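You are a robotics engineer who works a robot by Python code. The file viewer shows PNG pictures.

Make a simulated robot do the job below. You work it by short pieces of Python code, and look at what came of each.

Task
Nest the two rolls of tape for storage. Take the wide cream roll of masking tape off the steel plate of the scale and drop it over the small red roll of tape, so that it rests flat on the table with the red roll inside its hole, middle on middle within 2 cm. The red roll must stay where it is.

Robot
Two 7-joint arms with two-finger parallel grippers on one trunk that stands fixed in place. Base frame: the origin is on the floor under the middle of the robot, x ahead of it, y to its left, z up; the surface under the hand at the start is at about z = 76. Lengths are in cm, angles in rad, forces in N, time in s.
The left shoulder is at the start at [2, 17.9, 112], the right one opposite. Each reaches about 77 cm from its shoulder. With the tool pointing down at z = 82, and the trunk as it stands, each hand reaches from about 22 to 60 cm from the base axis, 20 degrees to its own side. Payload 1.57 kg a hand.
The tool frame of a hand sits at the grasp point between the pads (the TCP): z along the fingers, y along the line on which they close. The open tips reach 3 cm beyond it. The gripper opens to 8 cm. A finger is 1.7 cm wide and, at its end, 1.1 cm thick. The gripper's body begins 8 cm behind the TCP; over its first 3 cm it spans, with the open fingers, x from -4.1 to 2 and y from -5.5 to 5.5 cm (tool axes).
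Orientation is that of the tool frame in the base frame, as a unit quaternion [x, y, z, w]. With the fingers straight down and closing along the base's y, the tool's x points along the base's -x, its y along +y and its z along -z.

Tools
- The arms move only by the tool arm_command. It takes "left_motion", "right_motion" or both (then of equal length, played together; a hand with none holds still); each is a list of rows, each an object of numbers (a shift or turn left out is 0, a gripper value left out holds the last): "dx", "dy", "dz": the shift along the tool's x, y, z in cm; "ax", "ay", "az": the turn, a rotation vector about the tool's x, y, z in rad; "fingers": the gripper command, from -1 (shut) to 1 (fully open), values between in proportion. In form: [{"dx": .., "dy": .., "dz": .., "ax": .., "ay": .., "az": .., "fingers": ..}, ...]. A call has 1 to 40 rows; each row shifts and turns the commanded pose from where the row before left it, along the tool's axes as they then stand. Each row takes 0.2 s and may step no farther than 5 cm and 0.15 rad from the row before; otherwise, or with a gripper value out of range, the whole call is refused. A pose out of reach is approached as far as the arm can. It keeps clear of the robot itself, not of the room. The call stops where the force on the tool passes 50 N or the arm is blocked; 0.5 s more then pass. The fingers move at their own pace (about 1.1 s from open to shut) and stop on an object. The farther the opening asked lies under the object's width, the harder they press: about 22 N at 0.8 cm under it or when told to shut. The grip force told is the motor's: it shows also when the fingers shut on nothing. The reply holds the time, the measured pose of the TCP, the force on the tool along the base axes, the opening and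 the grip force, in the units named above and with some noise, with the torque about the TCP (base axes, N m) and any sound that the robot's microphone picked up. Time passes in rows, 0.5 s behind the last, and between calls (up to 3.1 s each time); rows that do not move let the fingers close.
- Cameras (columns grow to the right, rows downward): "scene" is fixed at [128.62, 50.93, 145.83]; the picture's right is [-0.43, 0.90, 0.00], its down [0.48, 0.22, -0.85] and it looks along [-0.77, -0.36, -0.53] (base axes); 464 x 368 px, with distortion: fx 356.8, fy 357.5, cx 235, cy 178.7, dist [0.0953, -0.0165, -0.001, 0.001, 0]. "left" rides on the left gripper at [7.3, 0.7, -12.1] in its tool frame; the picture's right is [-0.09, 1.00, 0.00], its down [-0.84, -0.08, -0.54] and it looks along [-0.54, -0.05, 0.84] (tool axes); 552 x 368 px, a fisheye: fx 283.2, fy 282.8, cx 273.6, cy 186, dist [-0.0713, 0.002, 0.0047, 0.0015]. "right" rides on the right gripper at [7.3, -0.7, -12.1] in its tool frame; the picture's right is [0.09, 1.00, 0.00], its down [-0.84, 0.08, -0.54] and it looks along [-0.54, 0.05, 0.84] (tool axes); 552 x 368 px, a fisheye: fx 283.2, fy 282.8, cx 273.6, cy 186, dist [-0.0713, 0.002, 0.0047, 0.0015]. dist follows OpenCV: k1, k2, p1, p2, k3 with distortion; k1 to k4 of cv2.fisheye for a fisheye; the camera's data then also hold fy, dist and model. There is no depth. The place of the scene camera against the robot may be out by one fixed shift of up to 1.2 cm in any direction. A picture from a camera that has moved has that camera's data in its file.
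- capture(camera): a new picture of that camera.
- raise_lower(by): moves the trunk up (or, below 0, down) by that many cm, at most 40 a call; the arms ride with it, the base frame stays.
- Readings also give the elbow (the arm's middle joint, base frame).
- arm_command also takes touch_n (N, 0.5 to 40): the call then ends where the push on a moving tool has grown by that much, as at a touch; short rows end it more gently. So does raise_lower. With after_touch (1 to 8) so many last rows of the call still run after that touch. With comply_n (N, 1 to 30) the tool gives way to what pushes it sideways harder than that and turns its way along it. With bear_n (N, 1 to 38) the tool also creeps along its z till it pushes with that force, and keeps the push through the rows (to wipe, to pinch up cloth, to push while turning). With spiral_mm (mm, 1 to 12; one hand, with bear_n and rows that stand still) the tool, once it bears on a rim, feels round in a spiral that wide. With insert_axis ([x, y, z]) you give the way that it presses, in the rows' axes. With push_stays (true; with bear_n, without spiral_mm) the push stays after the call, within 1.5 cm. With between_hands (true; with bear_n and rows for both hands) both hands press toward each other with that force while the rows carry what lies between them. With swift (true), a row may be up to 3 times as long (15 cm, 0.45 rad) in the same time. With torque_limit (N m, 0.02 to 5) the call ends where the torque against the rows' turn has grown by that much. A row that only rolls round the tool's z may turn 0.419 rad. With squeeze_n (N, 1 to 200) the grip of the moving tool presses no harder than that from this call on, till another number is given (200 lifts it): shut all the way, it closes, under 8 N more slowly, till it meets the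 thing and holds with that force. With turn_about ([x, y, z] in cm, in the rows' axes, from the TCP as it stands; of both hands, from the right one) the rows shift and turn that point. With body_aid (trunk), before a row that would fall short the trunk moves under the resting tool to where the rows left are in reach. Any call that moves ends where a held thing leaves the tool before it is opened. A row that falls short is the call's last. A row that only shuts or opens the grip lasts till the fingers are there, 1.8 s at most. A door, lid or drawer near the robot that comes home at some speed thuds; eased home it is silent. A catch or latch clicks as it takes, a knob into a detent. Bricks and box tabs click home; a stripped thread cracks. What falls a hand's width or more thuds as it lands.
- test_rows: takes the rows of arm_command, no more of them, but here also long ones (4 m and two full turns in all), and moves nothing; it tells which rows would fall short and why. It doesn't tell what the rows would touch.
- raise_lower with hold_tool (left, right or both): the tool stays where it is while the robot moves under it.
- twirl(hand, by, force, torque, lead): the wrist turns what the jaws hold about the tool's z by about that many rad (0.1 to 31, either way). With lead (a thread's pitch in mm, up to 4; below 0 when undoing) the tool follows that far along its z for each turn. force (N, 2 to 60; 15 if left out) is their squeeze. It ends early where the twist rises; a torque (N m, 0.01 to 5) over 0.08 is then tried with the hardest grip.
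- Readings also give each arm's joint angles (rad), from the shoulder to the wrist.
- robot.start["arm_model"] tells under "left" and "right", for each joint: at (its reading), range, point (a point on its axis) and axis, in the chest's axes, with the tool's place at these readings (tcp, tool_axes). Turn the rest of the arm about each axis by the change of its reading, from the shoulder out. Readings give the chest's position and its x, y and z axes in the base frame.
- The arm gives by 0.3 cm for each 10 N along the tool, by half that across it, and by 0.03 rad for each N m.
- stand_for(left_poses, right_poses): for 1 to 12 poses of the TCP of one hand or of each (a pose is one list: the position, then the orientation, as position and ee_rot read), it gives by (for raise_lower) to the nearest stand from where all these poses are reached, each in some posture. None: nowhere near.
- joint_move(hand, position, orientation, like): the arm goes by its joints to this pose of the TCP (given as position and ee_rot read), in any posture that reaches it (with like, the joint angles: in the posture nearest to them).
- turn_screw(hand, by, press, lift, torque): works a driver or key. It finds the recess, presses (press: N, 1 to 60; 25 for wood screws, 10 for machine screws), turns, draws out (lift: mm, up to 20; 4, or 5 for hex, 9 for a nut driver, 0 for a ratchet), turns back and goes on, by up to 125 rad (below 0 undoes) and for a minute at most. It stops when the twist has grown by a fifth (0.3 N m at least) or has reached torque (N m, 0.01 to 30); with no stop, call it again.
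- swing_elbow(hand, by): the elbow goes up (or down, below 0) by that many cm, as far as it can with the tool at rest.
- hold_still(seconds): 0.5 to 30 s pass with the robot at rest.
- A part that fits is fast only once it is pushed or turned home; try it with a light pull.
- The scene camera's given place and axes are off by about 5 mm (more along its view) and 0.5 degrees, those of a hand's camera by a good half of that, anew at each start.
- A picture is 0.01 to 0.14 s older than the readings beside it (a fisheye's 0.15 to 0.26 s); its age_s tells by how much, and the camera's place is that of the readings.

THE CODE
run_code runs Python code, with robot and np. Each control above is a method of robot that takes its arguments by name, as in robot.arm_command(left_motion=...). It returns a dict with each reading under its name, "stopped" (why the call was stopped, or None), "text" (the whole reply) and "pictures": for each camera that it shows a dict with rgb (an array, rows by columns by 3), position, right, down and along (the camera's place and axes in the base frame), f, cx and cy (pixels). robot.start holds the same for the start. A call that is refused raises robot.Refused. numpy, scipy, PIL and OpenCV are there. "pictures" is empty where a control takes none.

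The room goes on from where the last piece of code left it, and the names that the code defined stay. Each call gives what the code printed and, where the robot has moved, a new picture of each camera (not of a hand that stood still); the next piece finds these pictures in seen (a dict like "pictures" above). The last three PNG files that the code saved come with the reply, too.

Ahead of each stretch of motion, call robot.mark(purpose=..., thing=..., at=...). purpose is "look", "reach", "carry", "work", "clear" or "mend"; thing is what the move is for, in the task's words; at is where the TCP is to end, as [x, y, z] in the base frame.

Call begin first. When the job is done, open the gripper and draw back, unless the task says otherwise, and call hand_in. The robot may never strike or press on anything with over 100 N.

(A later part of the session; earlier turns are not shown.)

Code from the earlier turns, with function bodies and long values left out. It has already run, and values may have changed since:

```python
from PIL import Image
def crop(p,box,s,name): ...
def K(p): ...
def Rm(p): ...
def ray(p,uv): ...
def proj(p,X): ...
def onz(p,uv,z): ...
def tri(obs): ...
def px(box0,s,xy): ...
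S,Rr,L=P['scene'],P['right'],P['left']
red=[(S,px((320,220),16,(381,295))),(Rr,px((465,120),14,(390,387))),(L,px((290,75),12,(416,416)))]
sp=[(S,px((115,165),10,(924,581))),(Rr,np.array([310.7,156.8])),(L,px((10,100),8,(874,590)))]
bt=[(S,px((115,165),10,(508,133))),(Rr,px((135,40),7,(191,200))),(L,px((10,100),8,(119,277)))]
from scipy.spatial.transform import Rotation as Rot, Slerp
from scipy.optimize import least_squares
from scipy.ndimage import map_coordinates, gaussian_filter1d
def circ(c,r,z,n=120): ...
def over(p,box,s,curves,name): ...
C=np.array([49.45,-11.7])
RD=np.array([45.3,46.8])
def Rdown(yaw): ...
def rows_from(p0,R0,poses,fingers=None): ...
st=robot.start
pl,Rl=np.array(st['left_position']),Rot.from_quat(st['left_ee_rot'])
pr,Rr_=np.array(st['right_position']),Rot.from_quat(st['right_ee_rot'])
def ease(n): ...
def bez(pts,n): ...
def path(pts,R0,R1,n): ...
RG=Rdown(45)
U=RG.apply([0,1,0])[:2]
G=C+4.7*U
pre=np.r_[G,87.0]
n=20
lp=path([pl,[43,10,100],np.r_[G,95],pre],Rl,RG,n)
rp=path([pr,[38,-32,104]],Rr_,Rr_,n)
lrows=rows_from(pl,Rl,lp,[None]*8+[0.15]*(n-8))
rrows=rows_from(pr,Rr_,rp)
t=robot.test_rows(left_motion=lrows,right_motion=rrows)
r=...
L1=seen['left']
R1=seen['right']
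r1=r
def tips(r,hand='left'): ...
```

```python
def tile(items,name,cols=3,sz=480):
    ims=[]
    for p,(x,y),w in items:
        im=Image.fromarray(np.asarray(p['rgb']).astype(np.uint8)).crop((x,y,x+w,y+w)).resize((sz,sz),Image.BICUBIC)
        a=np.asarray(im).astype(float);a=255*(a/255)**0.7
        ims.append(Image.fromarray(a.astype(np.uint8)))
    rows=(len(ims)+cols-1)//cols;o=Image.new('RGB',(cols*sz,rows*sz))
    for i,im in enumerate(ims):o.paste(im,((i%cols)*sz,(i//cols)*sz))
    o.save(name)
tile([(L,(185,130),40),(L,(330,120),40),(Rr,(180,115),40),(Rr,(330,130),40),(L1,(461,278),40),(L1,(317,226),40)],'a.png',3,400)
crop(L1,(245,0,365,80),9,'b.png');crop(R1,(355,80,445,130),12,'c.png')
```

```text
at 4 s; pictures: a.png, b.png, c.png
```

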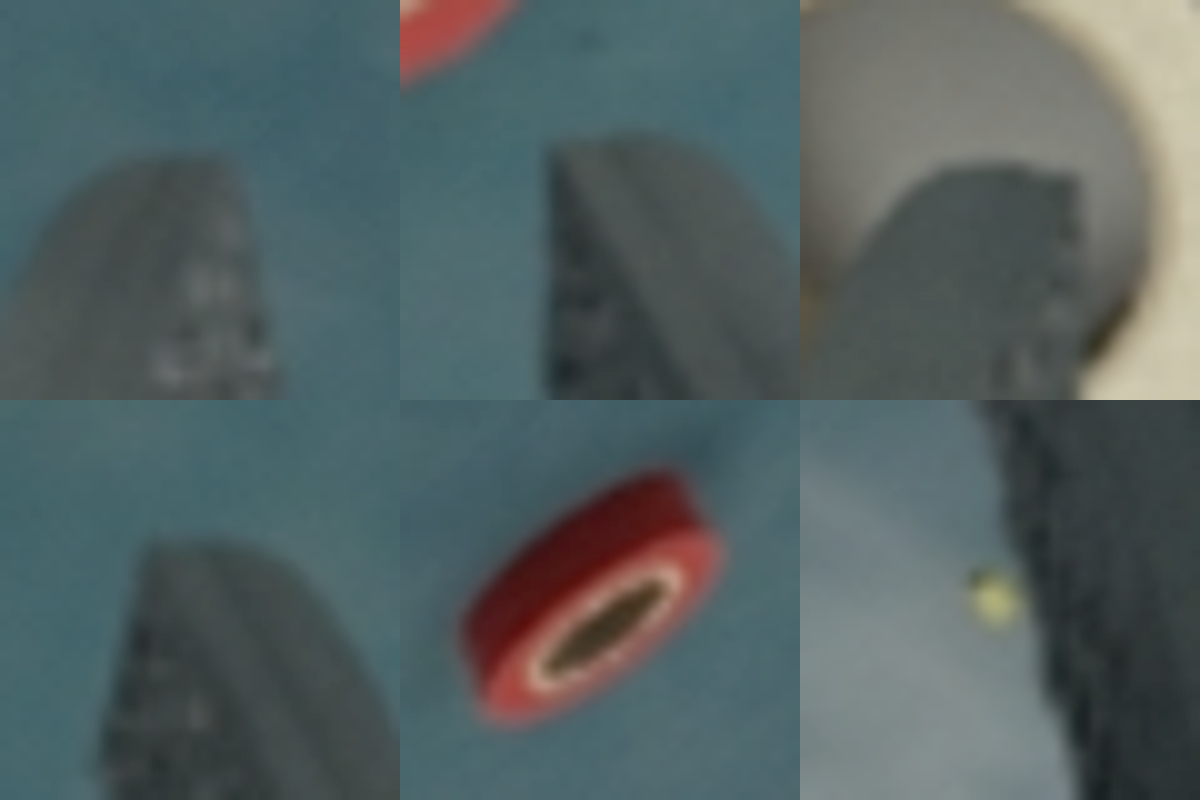

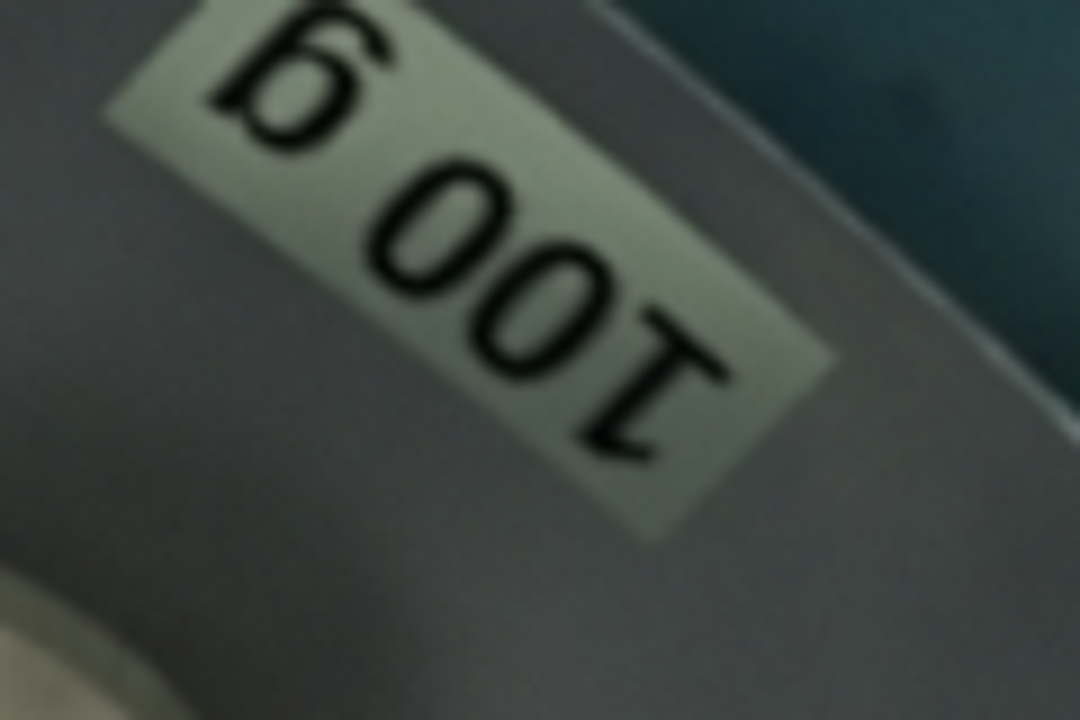

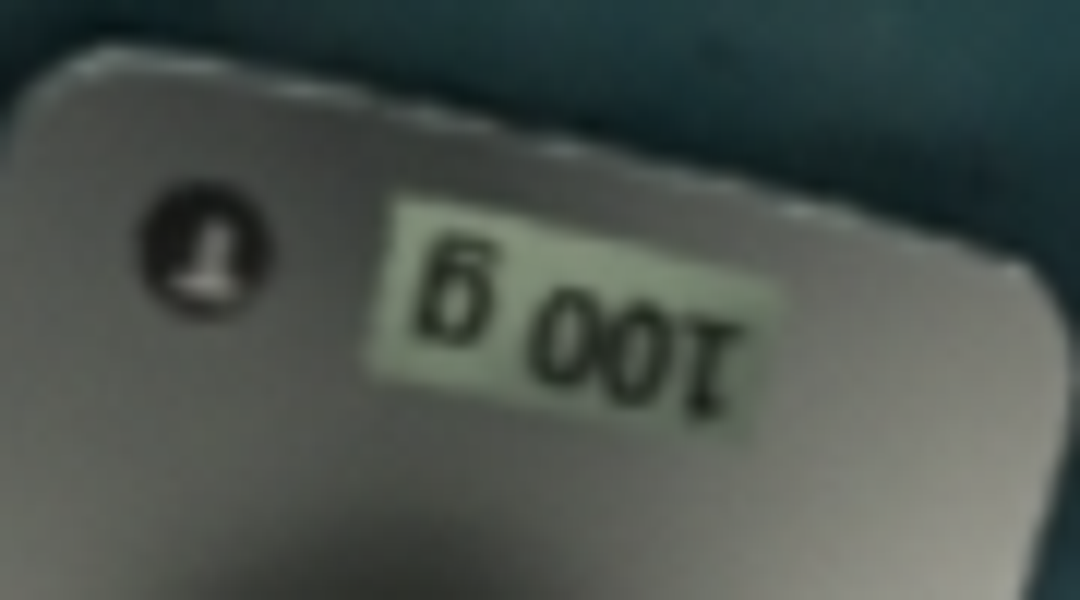

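```python
V={'L0':(L,'left',st),'R0':(Rr,'right',st),'L1':(L1,'left',r1),'R1':(R1,'right',r1),'S':(S,'scene',None)}
def adj(p,e,dp=np.zeros(6)):
    q=dict(p);M=Rm(p);q['position']=p['position']+M@e[:3]+dp[:3]
    M=Rot.from_rotvec(dp[3:]).as_matrix()@M@Rot.from_rotvec(e[3:]).as_matrix();q['right'],q['down'],q['along']=M.T;return q
a0=lambda xy:px((135,40),7,xy); l0=lambda xy:px((10,100),8,xy); l1=lambda xy:px((245,0),9,xy); a1=lambda xy:px((355,80),12,xy); s0=lambda xy:px((115,165),10,xy)
pts={'red':{'S':red[0][1],'R0':red[1][1],'L0':red[2][1],'L1':px((461,278),10,(207,228))},
 'speck':{'S':sp[0][1],'R0':sp[1][1],'L0':sp[2][1],'L1':px((317,226),10,(195,197)),'R1':px((350,120),8,(851,554))},
 'btn':{'S':bt[0][1],'R0':a0((192,198)),'L0':l0((118,274)),'R1':a1((205,251))},
 'd_bl':{'R0':a0((296,246)),'L0':l0((170,297)),'L1':l1((101,117)),'R1':a1((364,377))},
 'd_tl':{'R0':a0((298,140)),'L0':l0((149,218)),'R1':a1((393,194))},
 'd_tr':{'R0':a0((565,139)),'L0':l0((261,174)),'L1':l1((840,356))},
 'd_br':{'R0':a0((562,245)),'L0':l0((282,253)),'L1':l1((653,547))},
 'z1':{'R0':a0((420,198)),'L1':l1((440,230)),'R1':a1((562,338))},
 'z2':{'R0':a0((470,198)),'L1':l1((541,311)),'R1':a1((637,356))}}
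tipobs={'L0':[px((185,130),10,(235,155)),px((330,120),10,(148,146))],'R0':[px((180,115),10,(278,173)),px((330,130),10,(146,142))],'L1':[px((130,45),5,(529,488)),px((130,45),5,(936,454))]}
def edges(p,X,half=3.0,thr=6,chan=None,sign=0):
    im=np.asarray(p['rgb']).astype(float); g=im.mean(2) if chan is None else im@np.array(chan,float)
    u=proj(p,X);t=np.roll(u,-1,0)-np.roll(u,1,0);nn=np.c_[t[:,1],-t[:,0]];nn/=np.linalg.norm(nn,axis=1,keepdims=True)
    nn*=np.sign(((u-u.mean(0))*nn).sum(1))[:,None]
    s=np.arange(-half,half+.01,.1);o=[]
    for a,b in zip(u,nn):
        q=a+s[:,None]*b;v=map_coordinates(g,[q[:,1],q[:,0]],order=1,mode='nearest');d=gaussian_filter1d(v,5,order=1,mode='nearest')*10
        d=np.abs(d) if sign==0 else d*sign
        i=d.argmax()
        if d[i]>thr and 3<i<len(s)-4:o.append(q[i])
    return np.array(o)
C1=onz(L1,px((130,45),5,(407,425)),80.16)[0,:2];print(C1)
ce={'L0':edges(L,circ(C,5.58,80.16),2,12,sign=-1),'R0':edges(Rr,circ(C,5.58,80.16),2.5,12,sign=-1),'L1':edges(L1,circ(C1,5.52,80.16),2.5,9,sign=-1)}
re_={'L0':edges(L,circ(RD,3.2,77.76),2.5,10,chan=[1,0,0],sign=-1)}
print({k:len(v) for k,v in ce.items()})
names=list(pts);vn=list(V)
def unpack(x):
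    e={'left':x[0:6],'right':x[6:12],'scene':x[12:18]};i=18
    dv={k:x[i+6*j:i+6*j+6] for j,k in enumerate(vn)};i+=6*len(vn)
    X={k:x[i+3*j:i+3*j+3] for j,k in enumerate(names)};i+=3*len(names)
    return e,dv,X,x[i:i+4],x[i+4:i+7]
def res(x):
    e,dv,X,c,tp=unpack(x);cam={k:adj(V[k][0],e[V[k][1]],dv[k]) for k in vn};o=[]
    for k in('left','right'):o+=list(e[k][:3]/.25)+list(e[k][3:]/.005)
    o+=list(e['scene'][:3]/.9)+list(e['scene'][3:]/.009)
    for k in vn:o+=list(dv[k][:3]/.04)+list(dv[k][3:]/.0012)
    for n_ in names:
        for k,uv in pts[n_].items():o+=list((proj(cam[k],X[n_])[0]-uv)/.35)
    for k,uv in tipobs.items():
        rr,h=V[k][2],V[k][1];w=rr[h+'_grip_width']/2+tp[1]
        T=np.array(rr[h+'_position'])+Rot.from_quat(rr[h+'_ee_rot']).apply([[tp[0],-w,tp[2]],[tp[0],w,tp[2]]])
        o+=list((proj(adj(V[k][0],e[h]),T)-np.array(uv)).ravel()/.4)
    o+=[(tp[0]-.8)/.1,tp[1]/.05,(tp[2]-3)/.1]
    for k,uv in ce.items():
        Q=onz(cam[k],uv,c[2]);o+=list((np.linalg.norm(Q[:,:2]-c[:2],axis=1)-c[3])/(np.linalg.norm(Q-cam[k]['position'],axis=1)/283*1.5))
    return np.array(o)
x0=np.r_[np.zeros(18+6*len(vn)),np.concatenate([tri([(V[k][0],uv) for k,uv in pts[n_].items()])[0] for n_ in names]),C,80.16,5.58,.8,0,3]
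sol=least_squares(res,x0,loss='soft_l1',x_scale='jac');E,dv,X,c,tp=unpack(sol.x)
sd=unpack(np.sqrt(np.diag(np.linalg.inv(sol.jac.T@sol.jac))))
np.set_printoptions(precision=3,suppress=True)
print(sol.cost,E,X,c,tp,sd[3],sd[2]['red'],sep='\n')
A1=adj(L1,E['left'],dv['L1'])
over(A1,(130,45,370,210),5,[(circ(c,c[3],c[2]),'red'),(circ(c,3.8,c[2]),'red'),(circ(c,c[3],c[2]-2.4),'cyan'),(circ(c,3.8,c[2]-2.4),'cyan'),(tips(r),'yellow')],'a.png')
A0=adj(L,E['left'],dv['L0']);print(np.percentile(np.linalg.norm(onz(A0,re_['L0'],X['red'][2])[:,:2]-X['red'][:2],axis=1),[10,50,90]))
```

```text
[ 49.09065789 -11.8946967 ]
{'L0': 120, 'R0': 98, 'L1': 51}
38.43271342751957
{'left': array([-0.339,  0.225,  0.014,  0.007,  0.005, -0.001]), 'right': array([-0.198,  0.183,  0.068,  0.004,  0.001, -0.   ]), 'scene': array([ 0.354,  0.42 , -0.247, -0.002,  0.007, -0.   ])}
{'red': array([45.228, 46.69 , 77.729]), 'speck': array([53.851,  7.356, 75.832]), 'btn': array([ 39.358, -17.574,  77.496]), 'd_bl': array([ 40.62 , -15.057,  77.479]), 'd_tl': array([ 38.147, -15.11 ,  77.333]), 'd_tr': array([38.155, -9.019, 77.424]), 'd_br': array([40.59 , -9.008, 77.384]), 'z1': array([ 39.614, -12.234,  77.231]), 'z2': array([ 39.614, -11.11 ,  77.29 ])}
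[ 49.68  -12.018  79.916   5.639]
[0.813 0.062 3.012]
[0.091 0.074 0.17  0.022]
[0.125 0.087 0.237]
[3.096 3.146 3.194]
at 4 s; pictures: a.png
```

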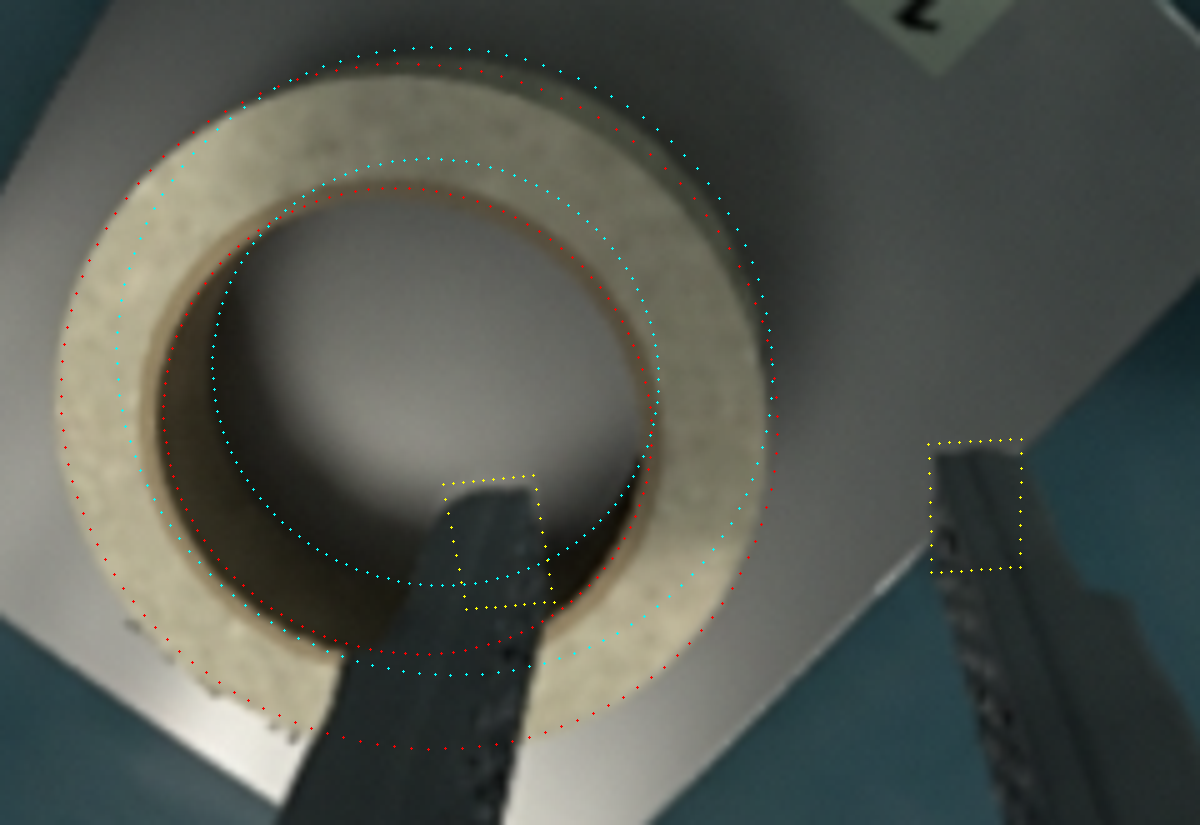

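```python
print(dv)
ce['L1']=px((130,45),5,[(55,400),(66,320),(100,240),(160,166),(240,112),(320,82),(400,74),(500,88),(600,137),(680,208),(740,305),(765,420),(755,520),(715,620),(650,693),(560,733),(260,712),(165,648),(100,565),(66,480)])
for k,uv in ce.items():
    cam=adj(V[k][0],E[V[k][1]],dv[k]);Q=onz(cam,uv,c[2]);print(k,(np.linalg.norm(Q[:,:2]-c[:2],axis=1)-c[3])[::(1 if k=='L1' else 5)])
sol=least_squares(res,sol.x,loss='huber',f_scale=2,x_scale='jac');E,dv,X,c,tp=unpack(sol.x)
print(sol.cost,E,dv,X,c,tp,sep='\n')
A1=adj(L1,E['left'],dv['L1'])
over(A1,(130,45,370,210),5,[(circ(c,c[3],c[2]),'red'),(circ(c,3.8,c[2]),'red'),(circ(c,c[3],c[2]-2.4),'cyan'),(circ(c,3.8,c[2]-2.4),'cyan'),(tips(r),'yellow')],'a.png')
for i in range(4):
    q=robot.capture(camera='left');p=q['pictures']['left'];print(q.get('left_position'),q.get('left_ee_rot'),p['position'],p['along'])
print(L1['position'],L1['along'])
over(adj(p,E['left'],dv['L1']),(130,45,370,210),5,[(circ(c,c[3],c[2]),'red'),(circ(c,3.8,c[2]),'red')],'b.png')
```

```text
{'L0': array([ 0.001, -0.003, -0.005,  0.   , -0.   ,  0.   ]), 'R0': array([-0.007, -0.002, -0.01 ,  0.   ,  0.   , -0.   ]), 'L1': array([ 0.018,  0.017,  0.018, -0.   ,  0.   ,  0.   ]), 'R1': array([-0.012, -0.013, -0.001, -0.   ,  0.   , -0.   ]), 'S': array([ 0.   ,  0.001, -0.   ,  0.   , -0.   , -0.   ])}
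L0 [ 0.053  0.035  0.082  0.091  0.039  0.025 -0.004 -0.04  -0.04  -0.074
 -0.074 -0.105 -0.08  -0.053 -0.078 -0.099 -0.151 -0.061  0.005 -0.021
  0.007 -0.008  0.026  0.061]
R0 [-0.001  0.027  0.008  0.019 -0.052 -0.073 -0.059 -0.04  -0.077 -0.109
 -0.07  -0.086 -0.045 -0.038 -0.031  0.014 -0.002  0.045  0.048  0.04 ]
L1 [ 0.109  0.055 -0.008 -0.065 -0.12  -0.12  -0.146 -0.159 -0.218 -0.232
 -0.213 -0.185 -0.114  0.063  0.198  0.096  0.1    0.153  0.147  0.121]
22.771496007221373
{'left': array([-0.31 ,  0.12 ,  0.032,  0.002,  0.004, -0.002]), 'right': array([-0.193,  0.14 ,  0.043,  0.001,  0.001, -0.001]), 'scene': array([ 0.375,  0.413, -0.243, -0.002,  0.006, -0.   ])}
{'L0': array([ 0.002,  0.001, -0.01 ,  0.001,  0.   ,  0.001]), 'R0': array([ 0.002, -0.009,  0.002, -0.   ,  0.   ,  0.   ]), 'L1': array([ 0.004,  0.008,  0.006, -0.   , -0.   , -0.   ]), 'R1': array([-0.008, -0.001,  0.003,  0.   ,  0.   , -0.   ]), 'S': array([ 0.   ,  0.001, -0.   ,  0.   , -0.   , -0.   ])}
{'red': array([45.304, 46.646, 77.793]), 'speck': array([53.911,  7.339, 75.897]), 'btn': array([ 39.435, -17.571,  77.579]), 'd_bl': array([ 40.656, -15.039,  77.607]), 'd_tl': array([ 38.228, -15.11 ,  77.415]), 'd_tr': array([38.214, -9.038, 77.496]), 'd_br': array([40.633, -9.03 , 77.478]), 'z1': array([ 39.655, -12.238,  77.352]), 'z2': array([ 39.655, -11.122,  77.413])}
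[ 49.837 -12.031  79.993   5.623]
[0.817 0.056 3.004]
None None [ 40.51 -12.98  99.09] [ 0.419  0.343 -0.841]
None None [ 40.51 -12.98  99.09] [ 0.419  0.343 -0.841]
None None [ 40.51 -12.98  99.09] [ 0.419  0.343 -0.841]
None None [ 40.51 -12.98  99.09] [ 0.419  0.343 -0.841]
[ 40.51 -12.98  99.09] [ 0.419  0.343 -0.841]
at 4 s; pictures: a.png, b.png
```

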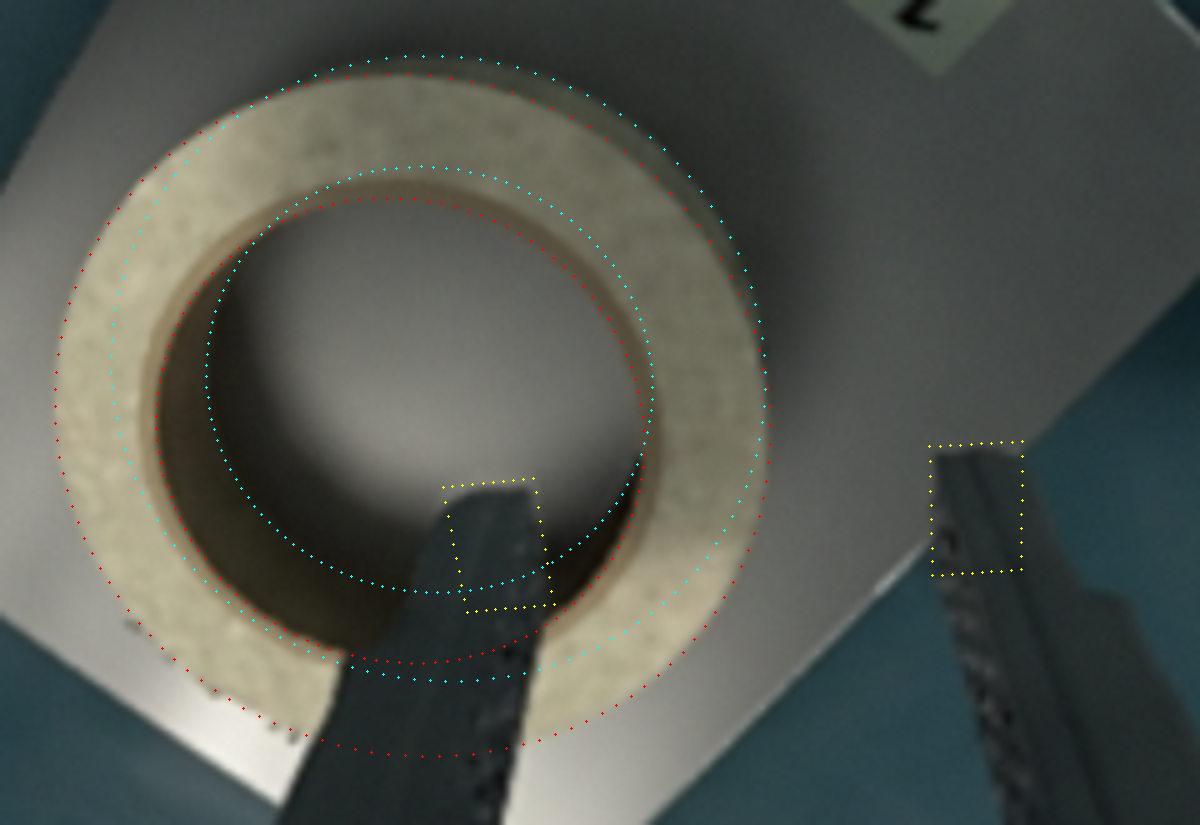

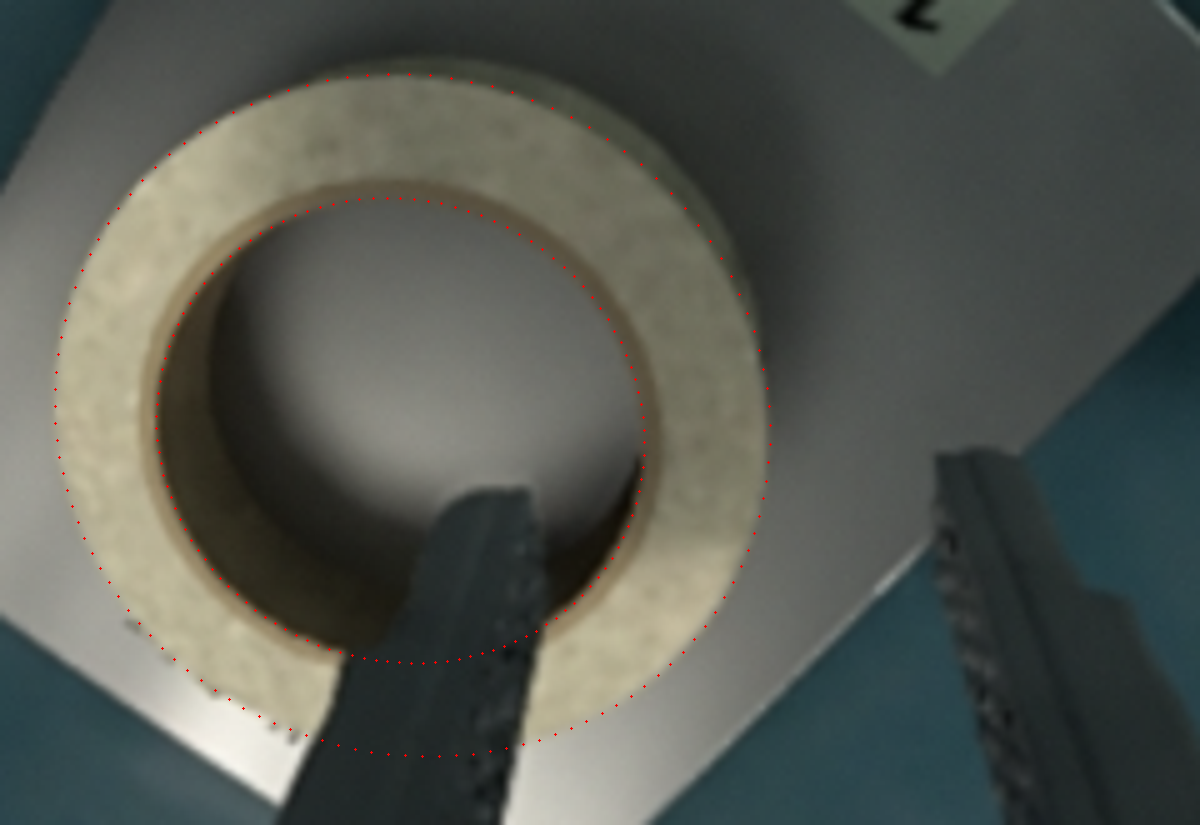

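```python
C=c[:2].copy();RD=X['red'][:2].copy()
def cur(r): return np.array(r['left_position']),Rot.from_quat(r['left_ee_rot'])
g=np.r_[C+4.67*U,81.75]
p0,R0=cur(r)
rows=rows_from(p0,RG,path([p0,np.r_[g[:2],84],g],RG,RG,7))
robot.mark(purpose='reach',thing='cream roll of masking tape',at=[float(v) for v in g])
r=robot.arm_command(left_motion=rows+[dict(fingers=-1)]);print(r['text'])
```

```text
t: 6.7
left_position: [46.69, -8.73, 83.3]
left_ee_rot: [-0.382, 0.924, -0.001, 0.001]
left_wrist_force: [0.5, -1.2, 2.8]
left_torque: [0.03, 0.05, -0.02]
left_grip_width: 3.32
left_grasp_force: 0.1
left_joint angles: [1.449, -0.089, -1.674, 0.93, 1.527, -1.424, 1.813]
left_elbow: [30.49, 12.56, 108.65]
right_position: [38.06, -32.04, 104.12]
right_ee_rot: [0.0, 1.0, 0.0, 0.0]
right_wrist_force: [0.4, -0.2, 0.7]
right_torque: [0.01, -0.01, 0.01]
right_grip_width: 7.99
right_grasp_force: 0.1
right_joint angles: [1.868, 1.171, -1.51, 1.723, -1.4, 1.883, -2.559]
right_elbow: [15.43, -43.52, 116.23]
left joints allow a turn about the tool's z of: [4.712, -1.222]
trunk travel left (down, up): [-17.5, 39.5]
chest position: [0.08, -0.05, 112.12]
chest axes: [[1.0, 0.0, 0.0003], [0.0, 1.0, 0.0], [-0.0003, 0.0, 1.0]]
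stops so far: 1, the hardest at 80 N
stopped in row 8 (left hand): the force on the tool passed its limit at 80 N (the readings are from after the stop); the commanded pose is now the measured one
at 7 s; hardest force stop 80 N; pictures: scene, left
```

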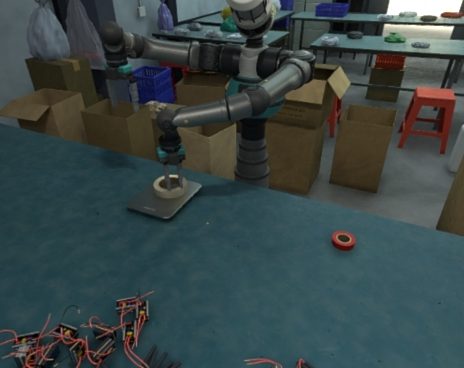

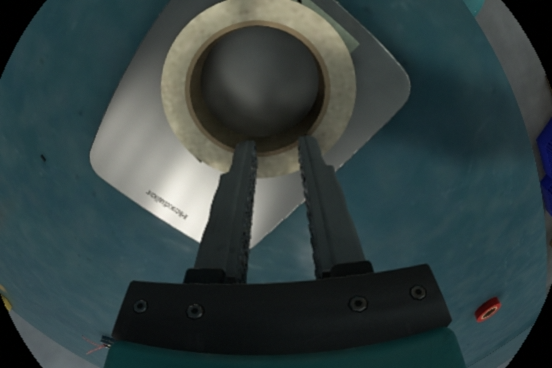

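```python
r2=r;L2=seen['left'];S2=seen['scene'];R2=robot.capture(camera='right')['pictures']['right']
A2=adj(L2,E['left'])
over(A2,(140,0,400,200),4,[(tips(r),'yellow')],'a.png')
crop(S2,(115,145,215,230),10,'b.png')
crop(R2,(320,70,480,220),7,'c.png')
print(onz(A2,[(161,85),(356,85),(270,178)],80.1))
```

```text
[[ 47.579 -16.787  80.1  ]
 [ 40.623  -8.155  80.1  ]
 [ 48.426  -7.939  80.1  ]]
at 7 s; pictures: a.png, b.png, c.png
```

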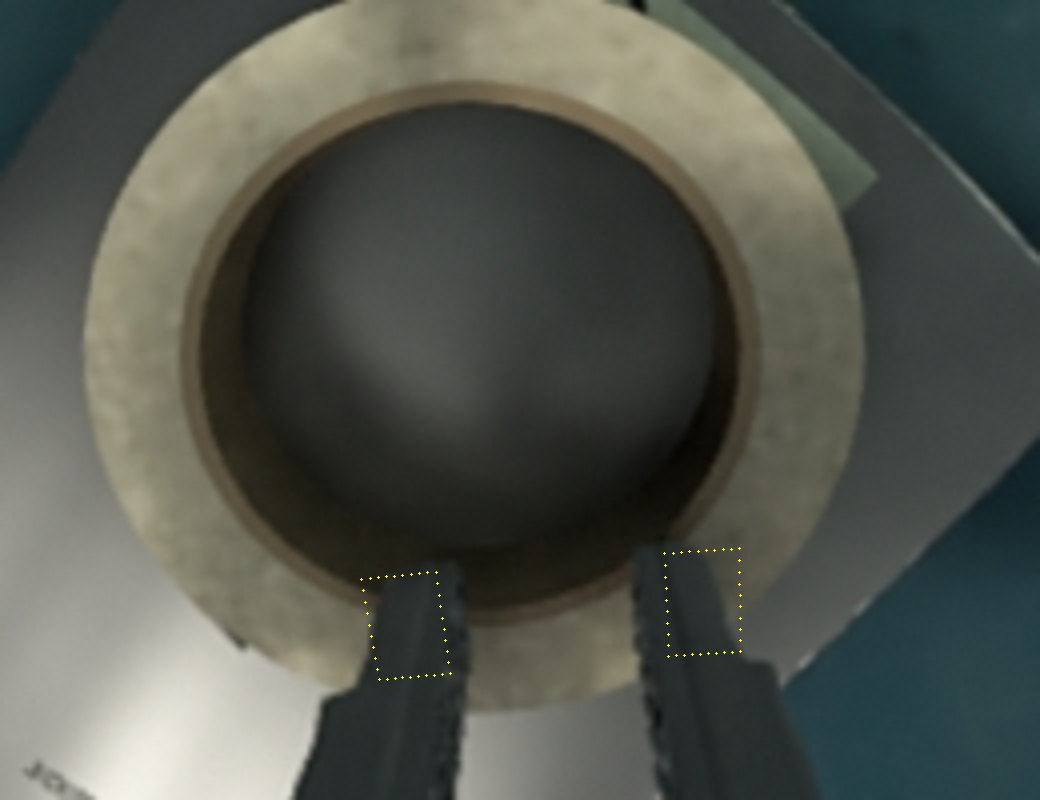

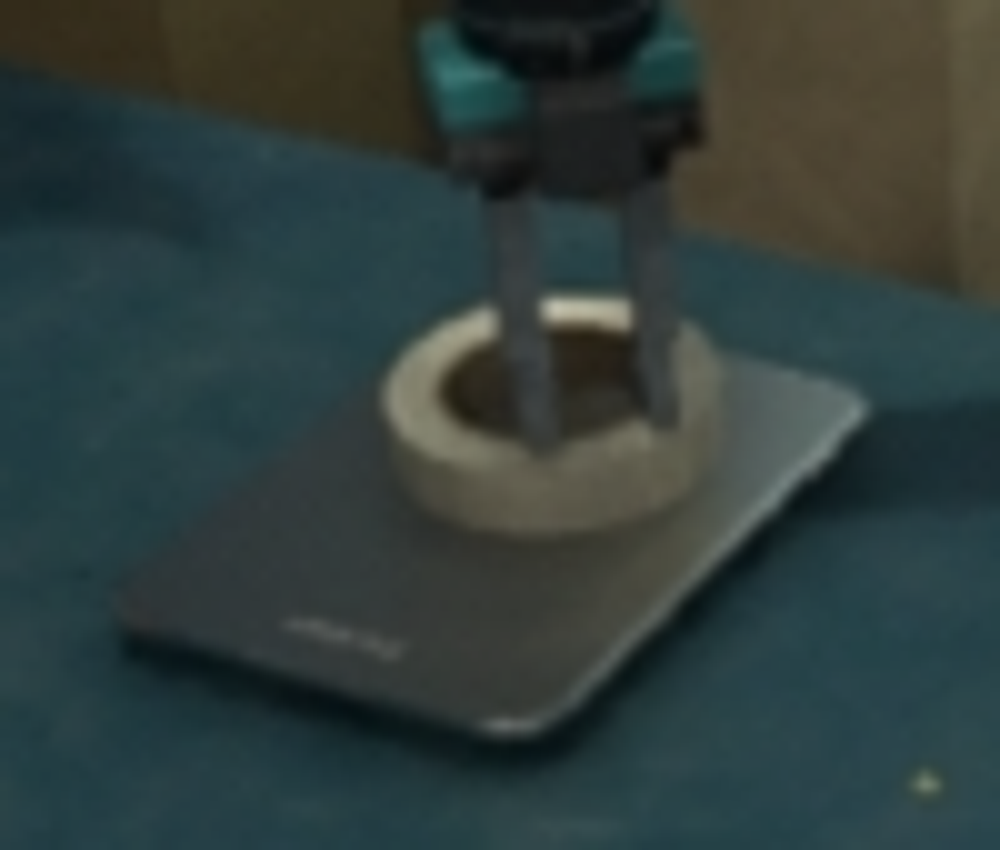

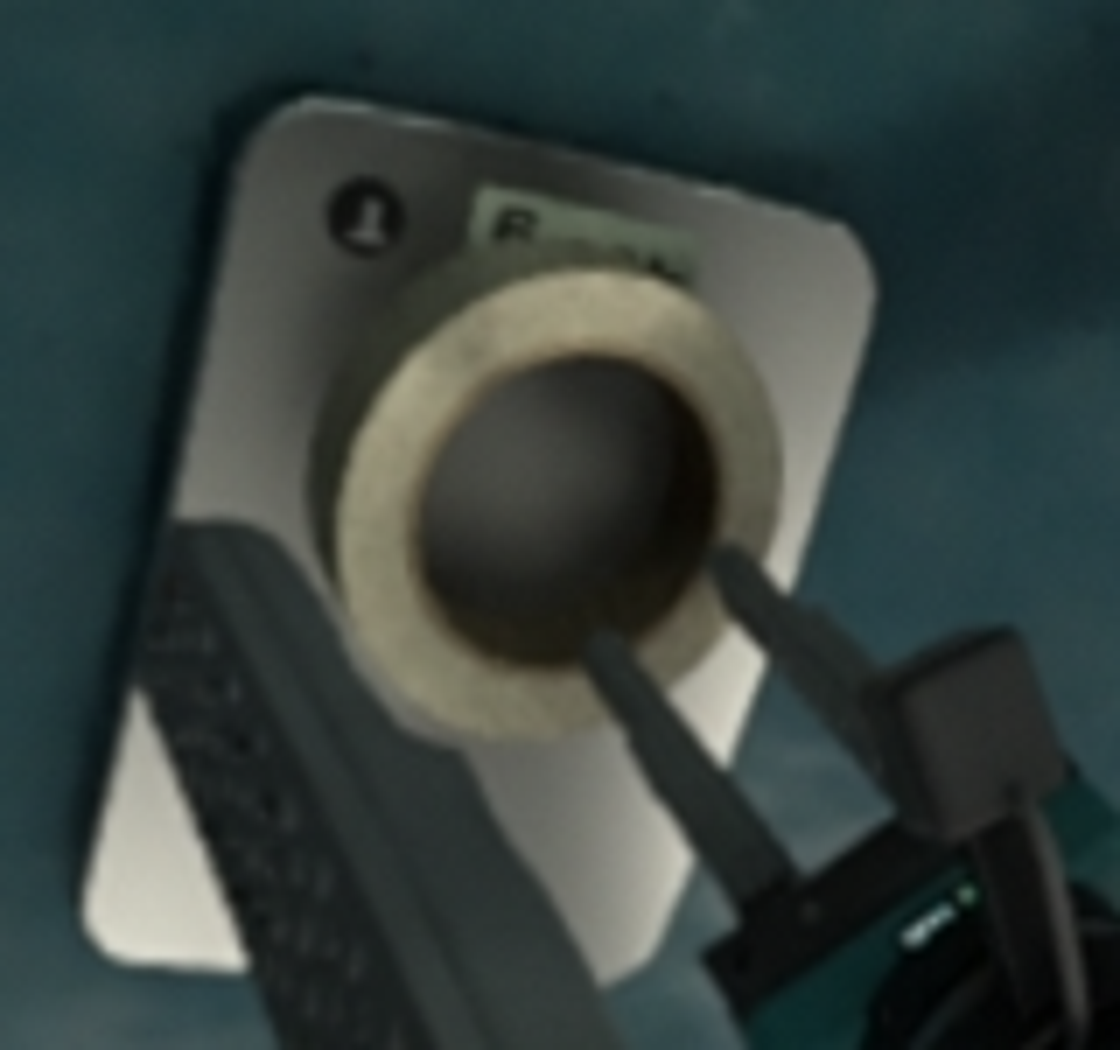

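```python
def fitc(obs,x0):
    def f(x):
        return np.concatenate([np.linalg.norm(onz(cam,uv,x[2])[:,:2]-x[:2],axis=1)-R for cam,uv,R in obs])
    s=least_squares(f,x0,loss='soft_l1',f_scale=.05);return s.x,np.std(f(s.x))
o2=px((140,0),4,[(84,360),(100,240),(160,122),(260,35),(700,57),(790,150),(845,255),(865,365),(840,505),(790,595),(560,700),(490,711),(300,677),(190,590),(110,475)])
i2=px((140,0),4,[(201,360),(230,240),(320,143),(465,101),(610,138),(705,235),(741,365),(710,480),(560,595),(490,608),(300,550),(225,455)])
c2,s_=fitc([(A2,o2,5.62),(A2,i2,3.8)],[44,-12,80]);print(c2,s_)
B2=adj(R2,E['right'],dv['R1'])
o3=px((320,70),7,[(337,560),(375,420),(470,310),(595,267),(700,300),(770,400),(782,470),(520,740),(400,705)])
print(fitc([(B2,o3,5.62)],[44,-12,80]),fitc([(A2,o2,5.62),(A2,i2,3.8),(B2,o3,5.62)],[44,-12,80]))
print(L2['position'],L2['position']-L1['position'],np.array(r2['left_position'])-r1['left_position'])
print('display corner',onz(A2,px((140,0),4,(879,176)),77.5),'red',proj(A2,X['red']),proj(adj(S2,E['scene']),X['red']))
over(adj(S2,E['scene']),(320,220,370,260),12,[(circ(RD,3.17,77.78),'yellow')],'a.png')
```

```text
[ 44.614 -12.091  79.991] 0.09859779370277634
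(array([ 44.614, -12.095,  80.132]), np.float64(0.10558180102488743)) (array([ 44.608, -12.083,  80.033]), np.float64(0.10303310279379337))
[ 40.98 -13.52  95.27] [ 0.47 -0.54 -3.82] [ 0.5  -0.32 -3.72]
display corner [[38.264 -9.036 77.5  ]] red [[488.794 312.12 ]] [[343.38  237.908]]
at 7 s; pictures: a.png
```

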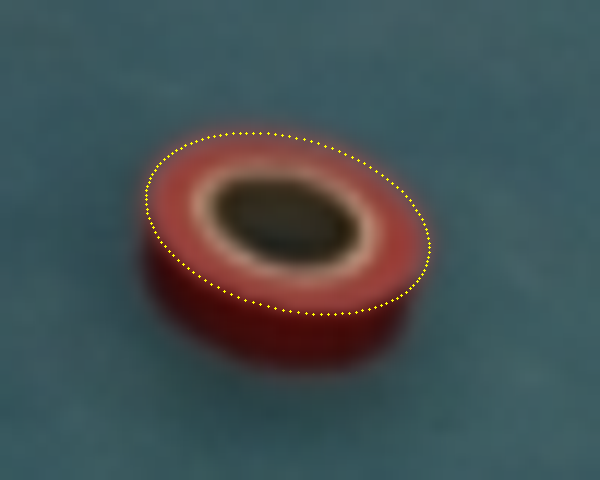

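```python
def onplane(cam,uv,c0,nrm):
    d=ray(cam,uv);t=((c0-cam['position'])@nrm)/(d@nrm);return cam['position']+d*t[:,None]
def fitt(obs,x0):
    def f(x):
        nrm=np.r_[x[3:5],1];nrm/=np.linalg.norm(nrm)
        return np.concatenate([np.linalg.norm(onplane(cam,uv,x[:3]-h*nrm,nrm)-(x[:3]-h*nrm),axis=1)-R for cam,uv,R,h in obs])
    s=least_squares(f,x0,loss='soft_l1',f_scale=.05);return s.x,np.std(f(s.x))
print(fitt([(A2,o2,5.62,0),(A2,i2,3.8,0)],[44,-12,80,0,0]))
print(fitt([(A2,o2,5.62,0),(A2,i2,3.8,0),(B2,o3,5.62,0)],[44,-12,80,0,0]))
print(fitt([(A1,ce['L1'],5.62,0)],[49,-12,80,0,0]))
over(A2,(140,0,400,200),4,[(circ(c2,5.62,80),'red'),(circ(c2,3.8,80),'red'),(circ(c2,3.8,77.55),'cyan')],'a.png')
over(B2,(320,70,480,220),7,[(circ(c2,5.62,80),'red'),(circ(c2,3.8,80),'red'),(circ(c2,5.62,77.55),'cyan')],'b.png')
over(adj(S2,E['scene']),(115,145,215,230),10,[(circ(c2,5.62,80),'red'),(circ(c2,3.8,80),'red'),(circ(c2,5.62,77.55),'cyan')],'c.png')
```

```text
(array([ 44.66 , -12.12 ,  80.087,   0.05 ,  -0.017]), np.float64(0.08679286774172769))
(array([ 44.617, -12.071,  80.05 ,   0.011,   0.013]), np.float64(0.10133962801878967))
(array([ 49.856, -12.047,  80.009,   0.015,  -0.016]), np.float64(0.04106188446779609))
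at 7 s; pictures: a.png, b.png, c.png
```

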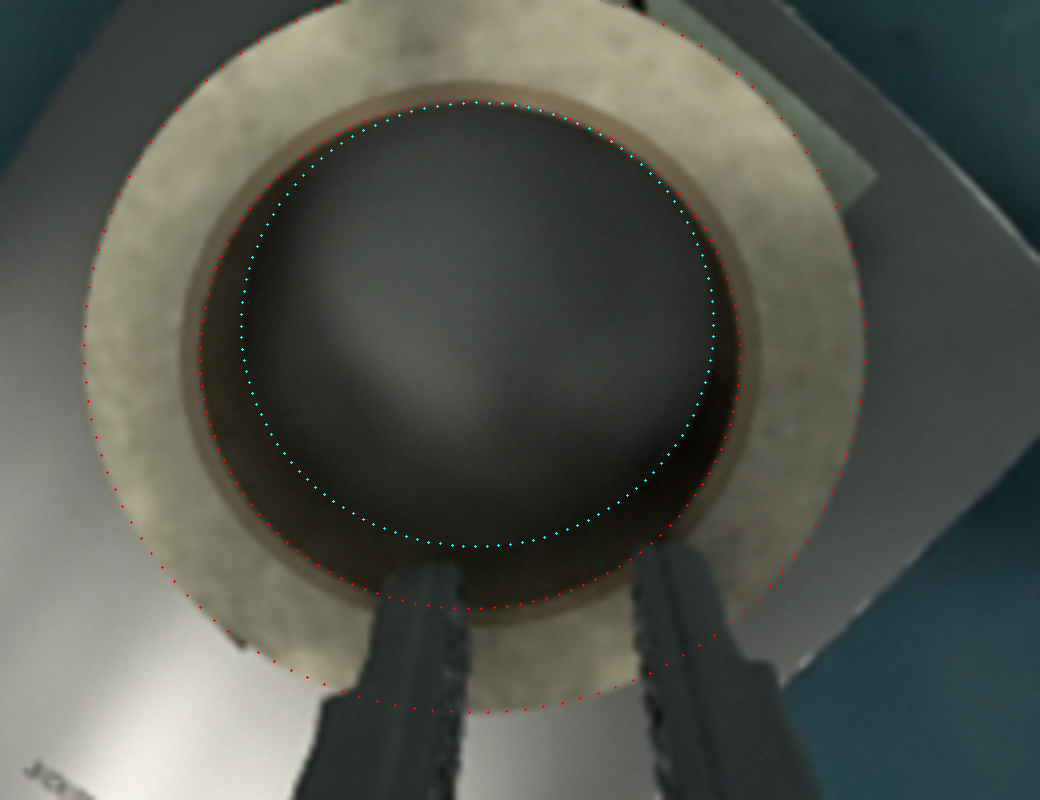

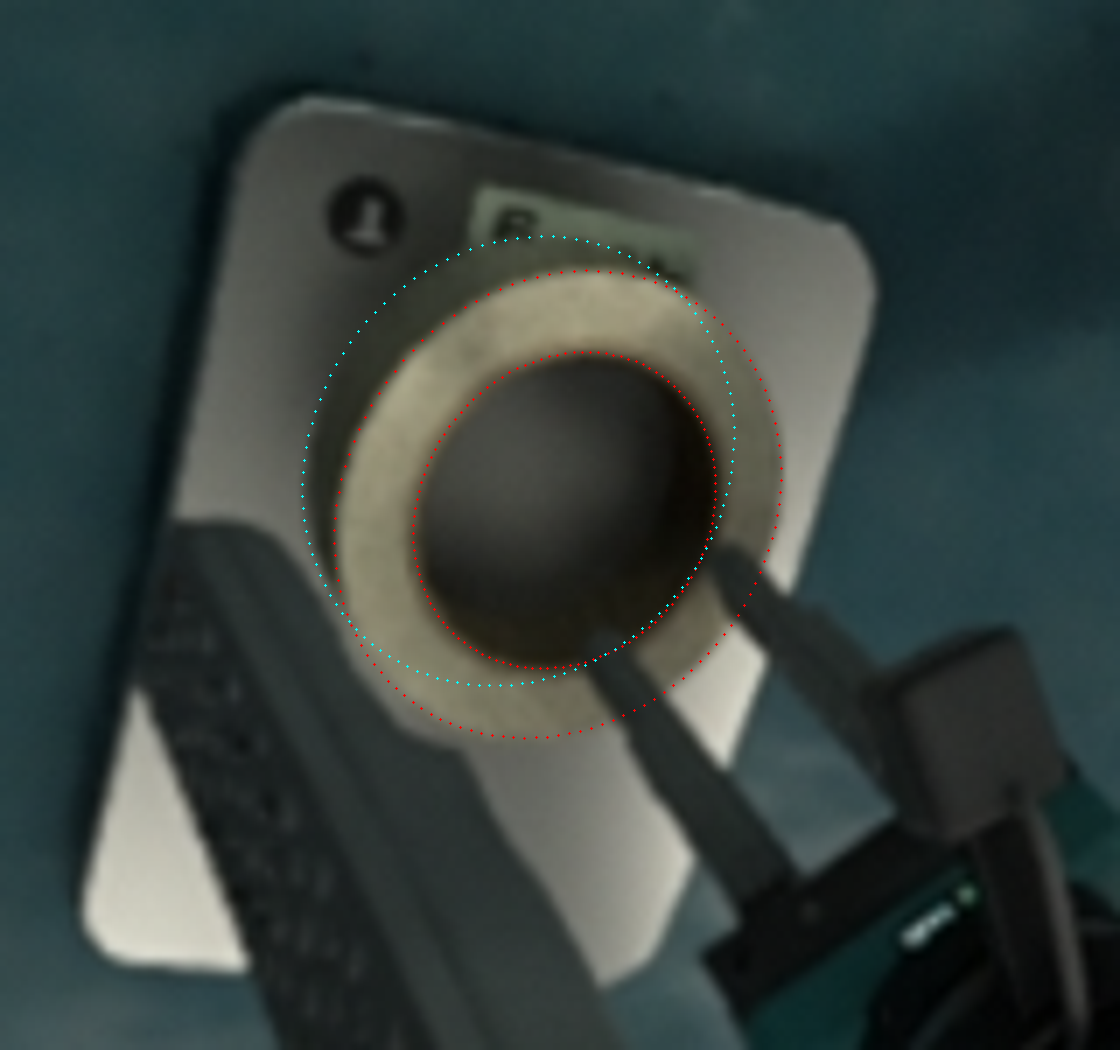

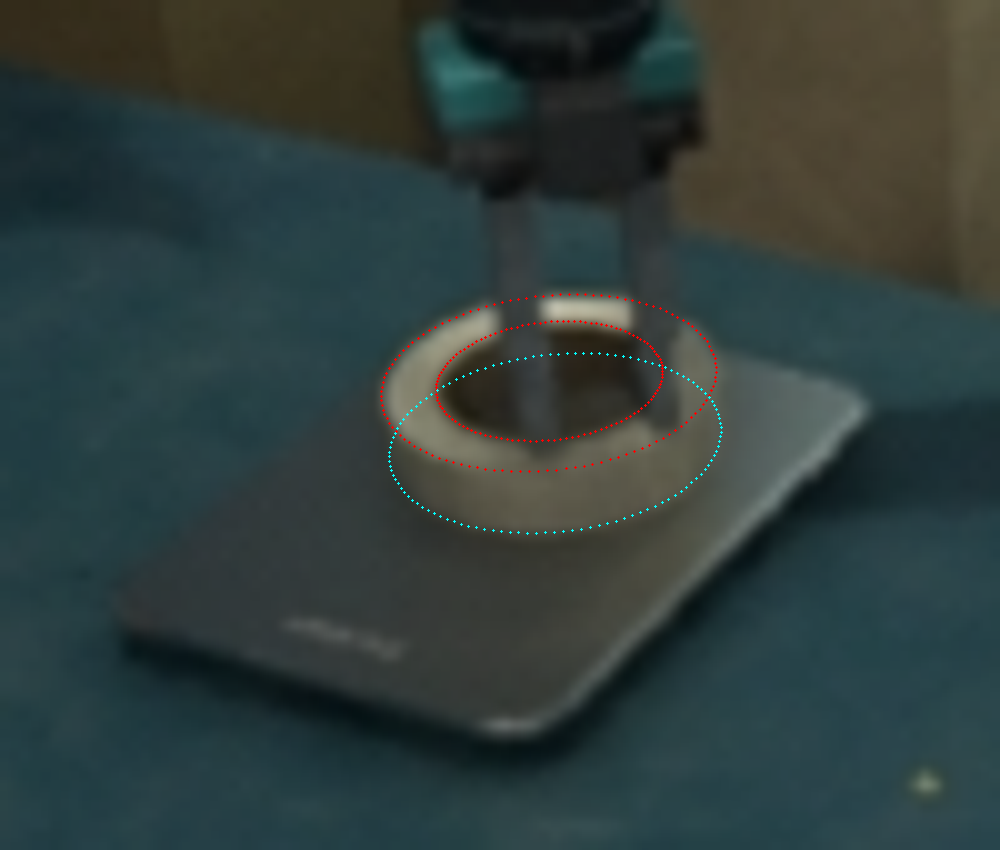

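```python
C=c2[:2].copy()
pre=np.r_[C+4.67*U,84.8]
p0,R0=cur(r)
n=8
rows=rows_from(p0,R0,path([p0,p0+[0,0,2.5],pre+[1,0,1.2],pre],R0,RG,n),[None]*3+[0.15]*(n-3))
robot.mark(purpose='mend',thing='cream roll of masking tape',at=[float(v) for v in pre])
r=robot.arm_command(left_motion=rows);print(r['text'])
L3=r['pictures']['left'];A3=adj(L3,E['left'])
over(A3,(100,30,380,230),4,[(circ(C,5.62,80),'red'),(circ(C,3.8,80),'red'),(tips(r),'yellow')],'a.png')
```

```text
t: 8.6
left_position: [41.25, -8.59, 84.78]
left_ee_rot: [-0.383, 0.924, 0.003, -0.003]
left_wrist_force: [0.5, -0.6, 0.9]
left_torque: [-0.04, -0.01, -0.01]
left_grip_width: 4.56
left_grasp_force: 0.1
left_joint angles: [1.471, 0.028, -1.66, 1.3, 1.506, -1.461, 2.063]
left_elbow: [30.93, 16.24, 108.95]
right_position: [38.09, -32.03, 104.12]
right_ee_rot: [0.0, 1.0, 0.0, 0.0]
right_wrist_force: [0.4, -0.9, 0.0]
right_torque: [0.03, 0.03, -0.01]
right_grip_width: 7.99
right_grasp_force: 0.0
right_joint angles: [1.868, 1.171, -1.51, 1.723, -1.4, 1.881, -2.559]
right_elbow: [15.05, -43.67, 116.76]
left joints allow a turn about the tool's z of: [5.061, -0.873]
trunk travel left (down, up): [-17.5, 39.5]
chest position: [0.1, -0.05, 112.13]
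chest axes: [[1.0, 0.0, 0.0001], [0.0, 1.0, 0.0], [-0.0001, 0.0, 1.0]]
stops so far: 1, the hardest at 80 N
Traceback (most recent call last):
  File "code15", line 9, in <module>
    L3=r['pictures']['left'];A3=adj(L3,E['left'])
       ~~~~~~~~~~~~~^^^^^^^^
KeyError: 'left'
at 9 s; pictures: scene, left
```

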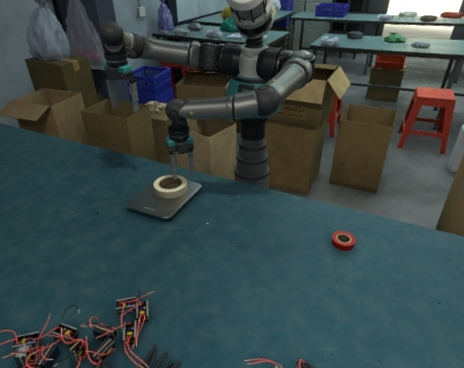

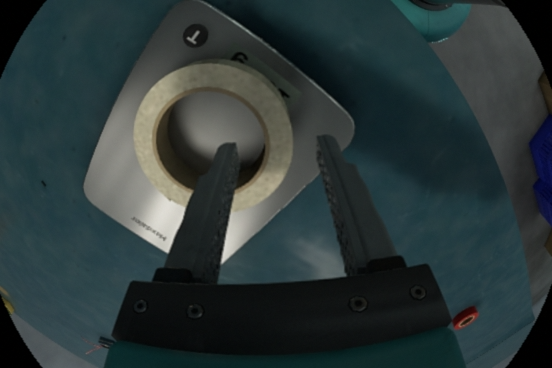

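```python
r3=r;L3=seen['left'];A3=adj(L3,E['left'])
over(A3,(100,30,380,230),4,[(circ(C,5.62,80),'red'),(circ(C,3.8,80),'red'),(tips(r),'yellow')],'a.png')
# tool pose implied by the camera's data
Mt=Rl.inv().as_matrix()@Rm(L); ct=Rl.inv().apply(L['position']-pl)
def toolpose(p):
    R=Rot.from_matrix(Rm(p)@np.linalg.inv(Mt));return p['position']-R.apply(ct),R
print(ct)
for p,rr in((L1,r1),(L2,r2),(L3,r3)):
    a,R=toolpose(p);print(a,rr['left_position'],(RG.inv()*R).as_rotvec(),(RG.inv()*cur(rr)[1]).as_rotvec())
print(pre)
```

```text
[  7.34    0.794 -12.028]
[46.266 -8.352 87.063] [46.19, -8.41, 87.02] [ 0.001 -0.    -0.   ] [0.003 0.003 0.001]
[46.709 -8.841 83.25 ] [46.69, -8.73, 83.3] [-0.004 -0.002 -0.   ] [ 0.003 -0.001  0.001]
[41.308 -8.668 84.735] [41.25, -8.59, 84.78] [-0.012  0.002 -0.001] [-0.008  0.003 -0.   ]
[41.312 -8.788 84.8  ]
at 9 s; pictures: a.png
```

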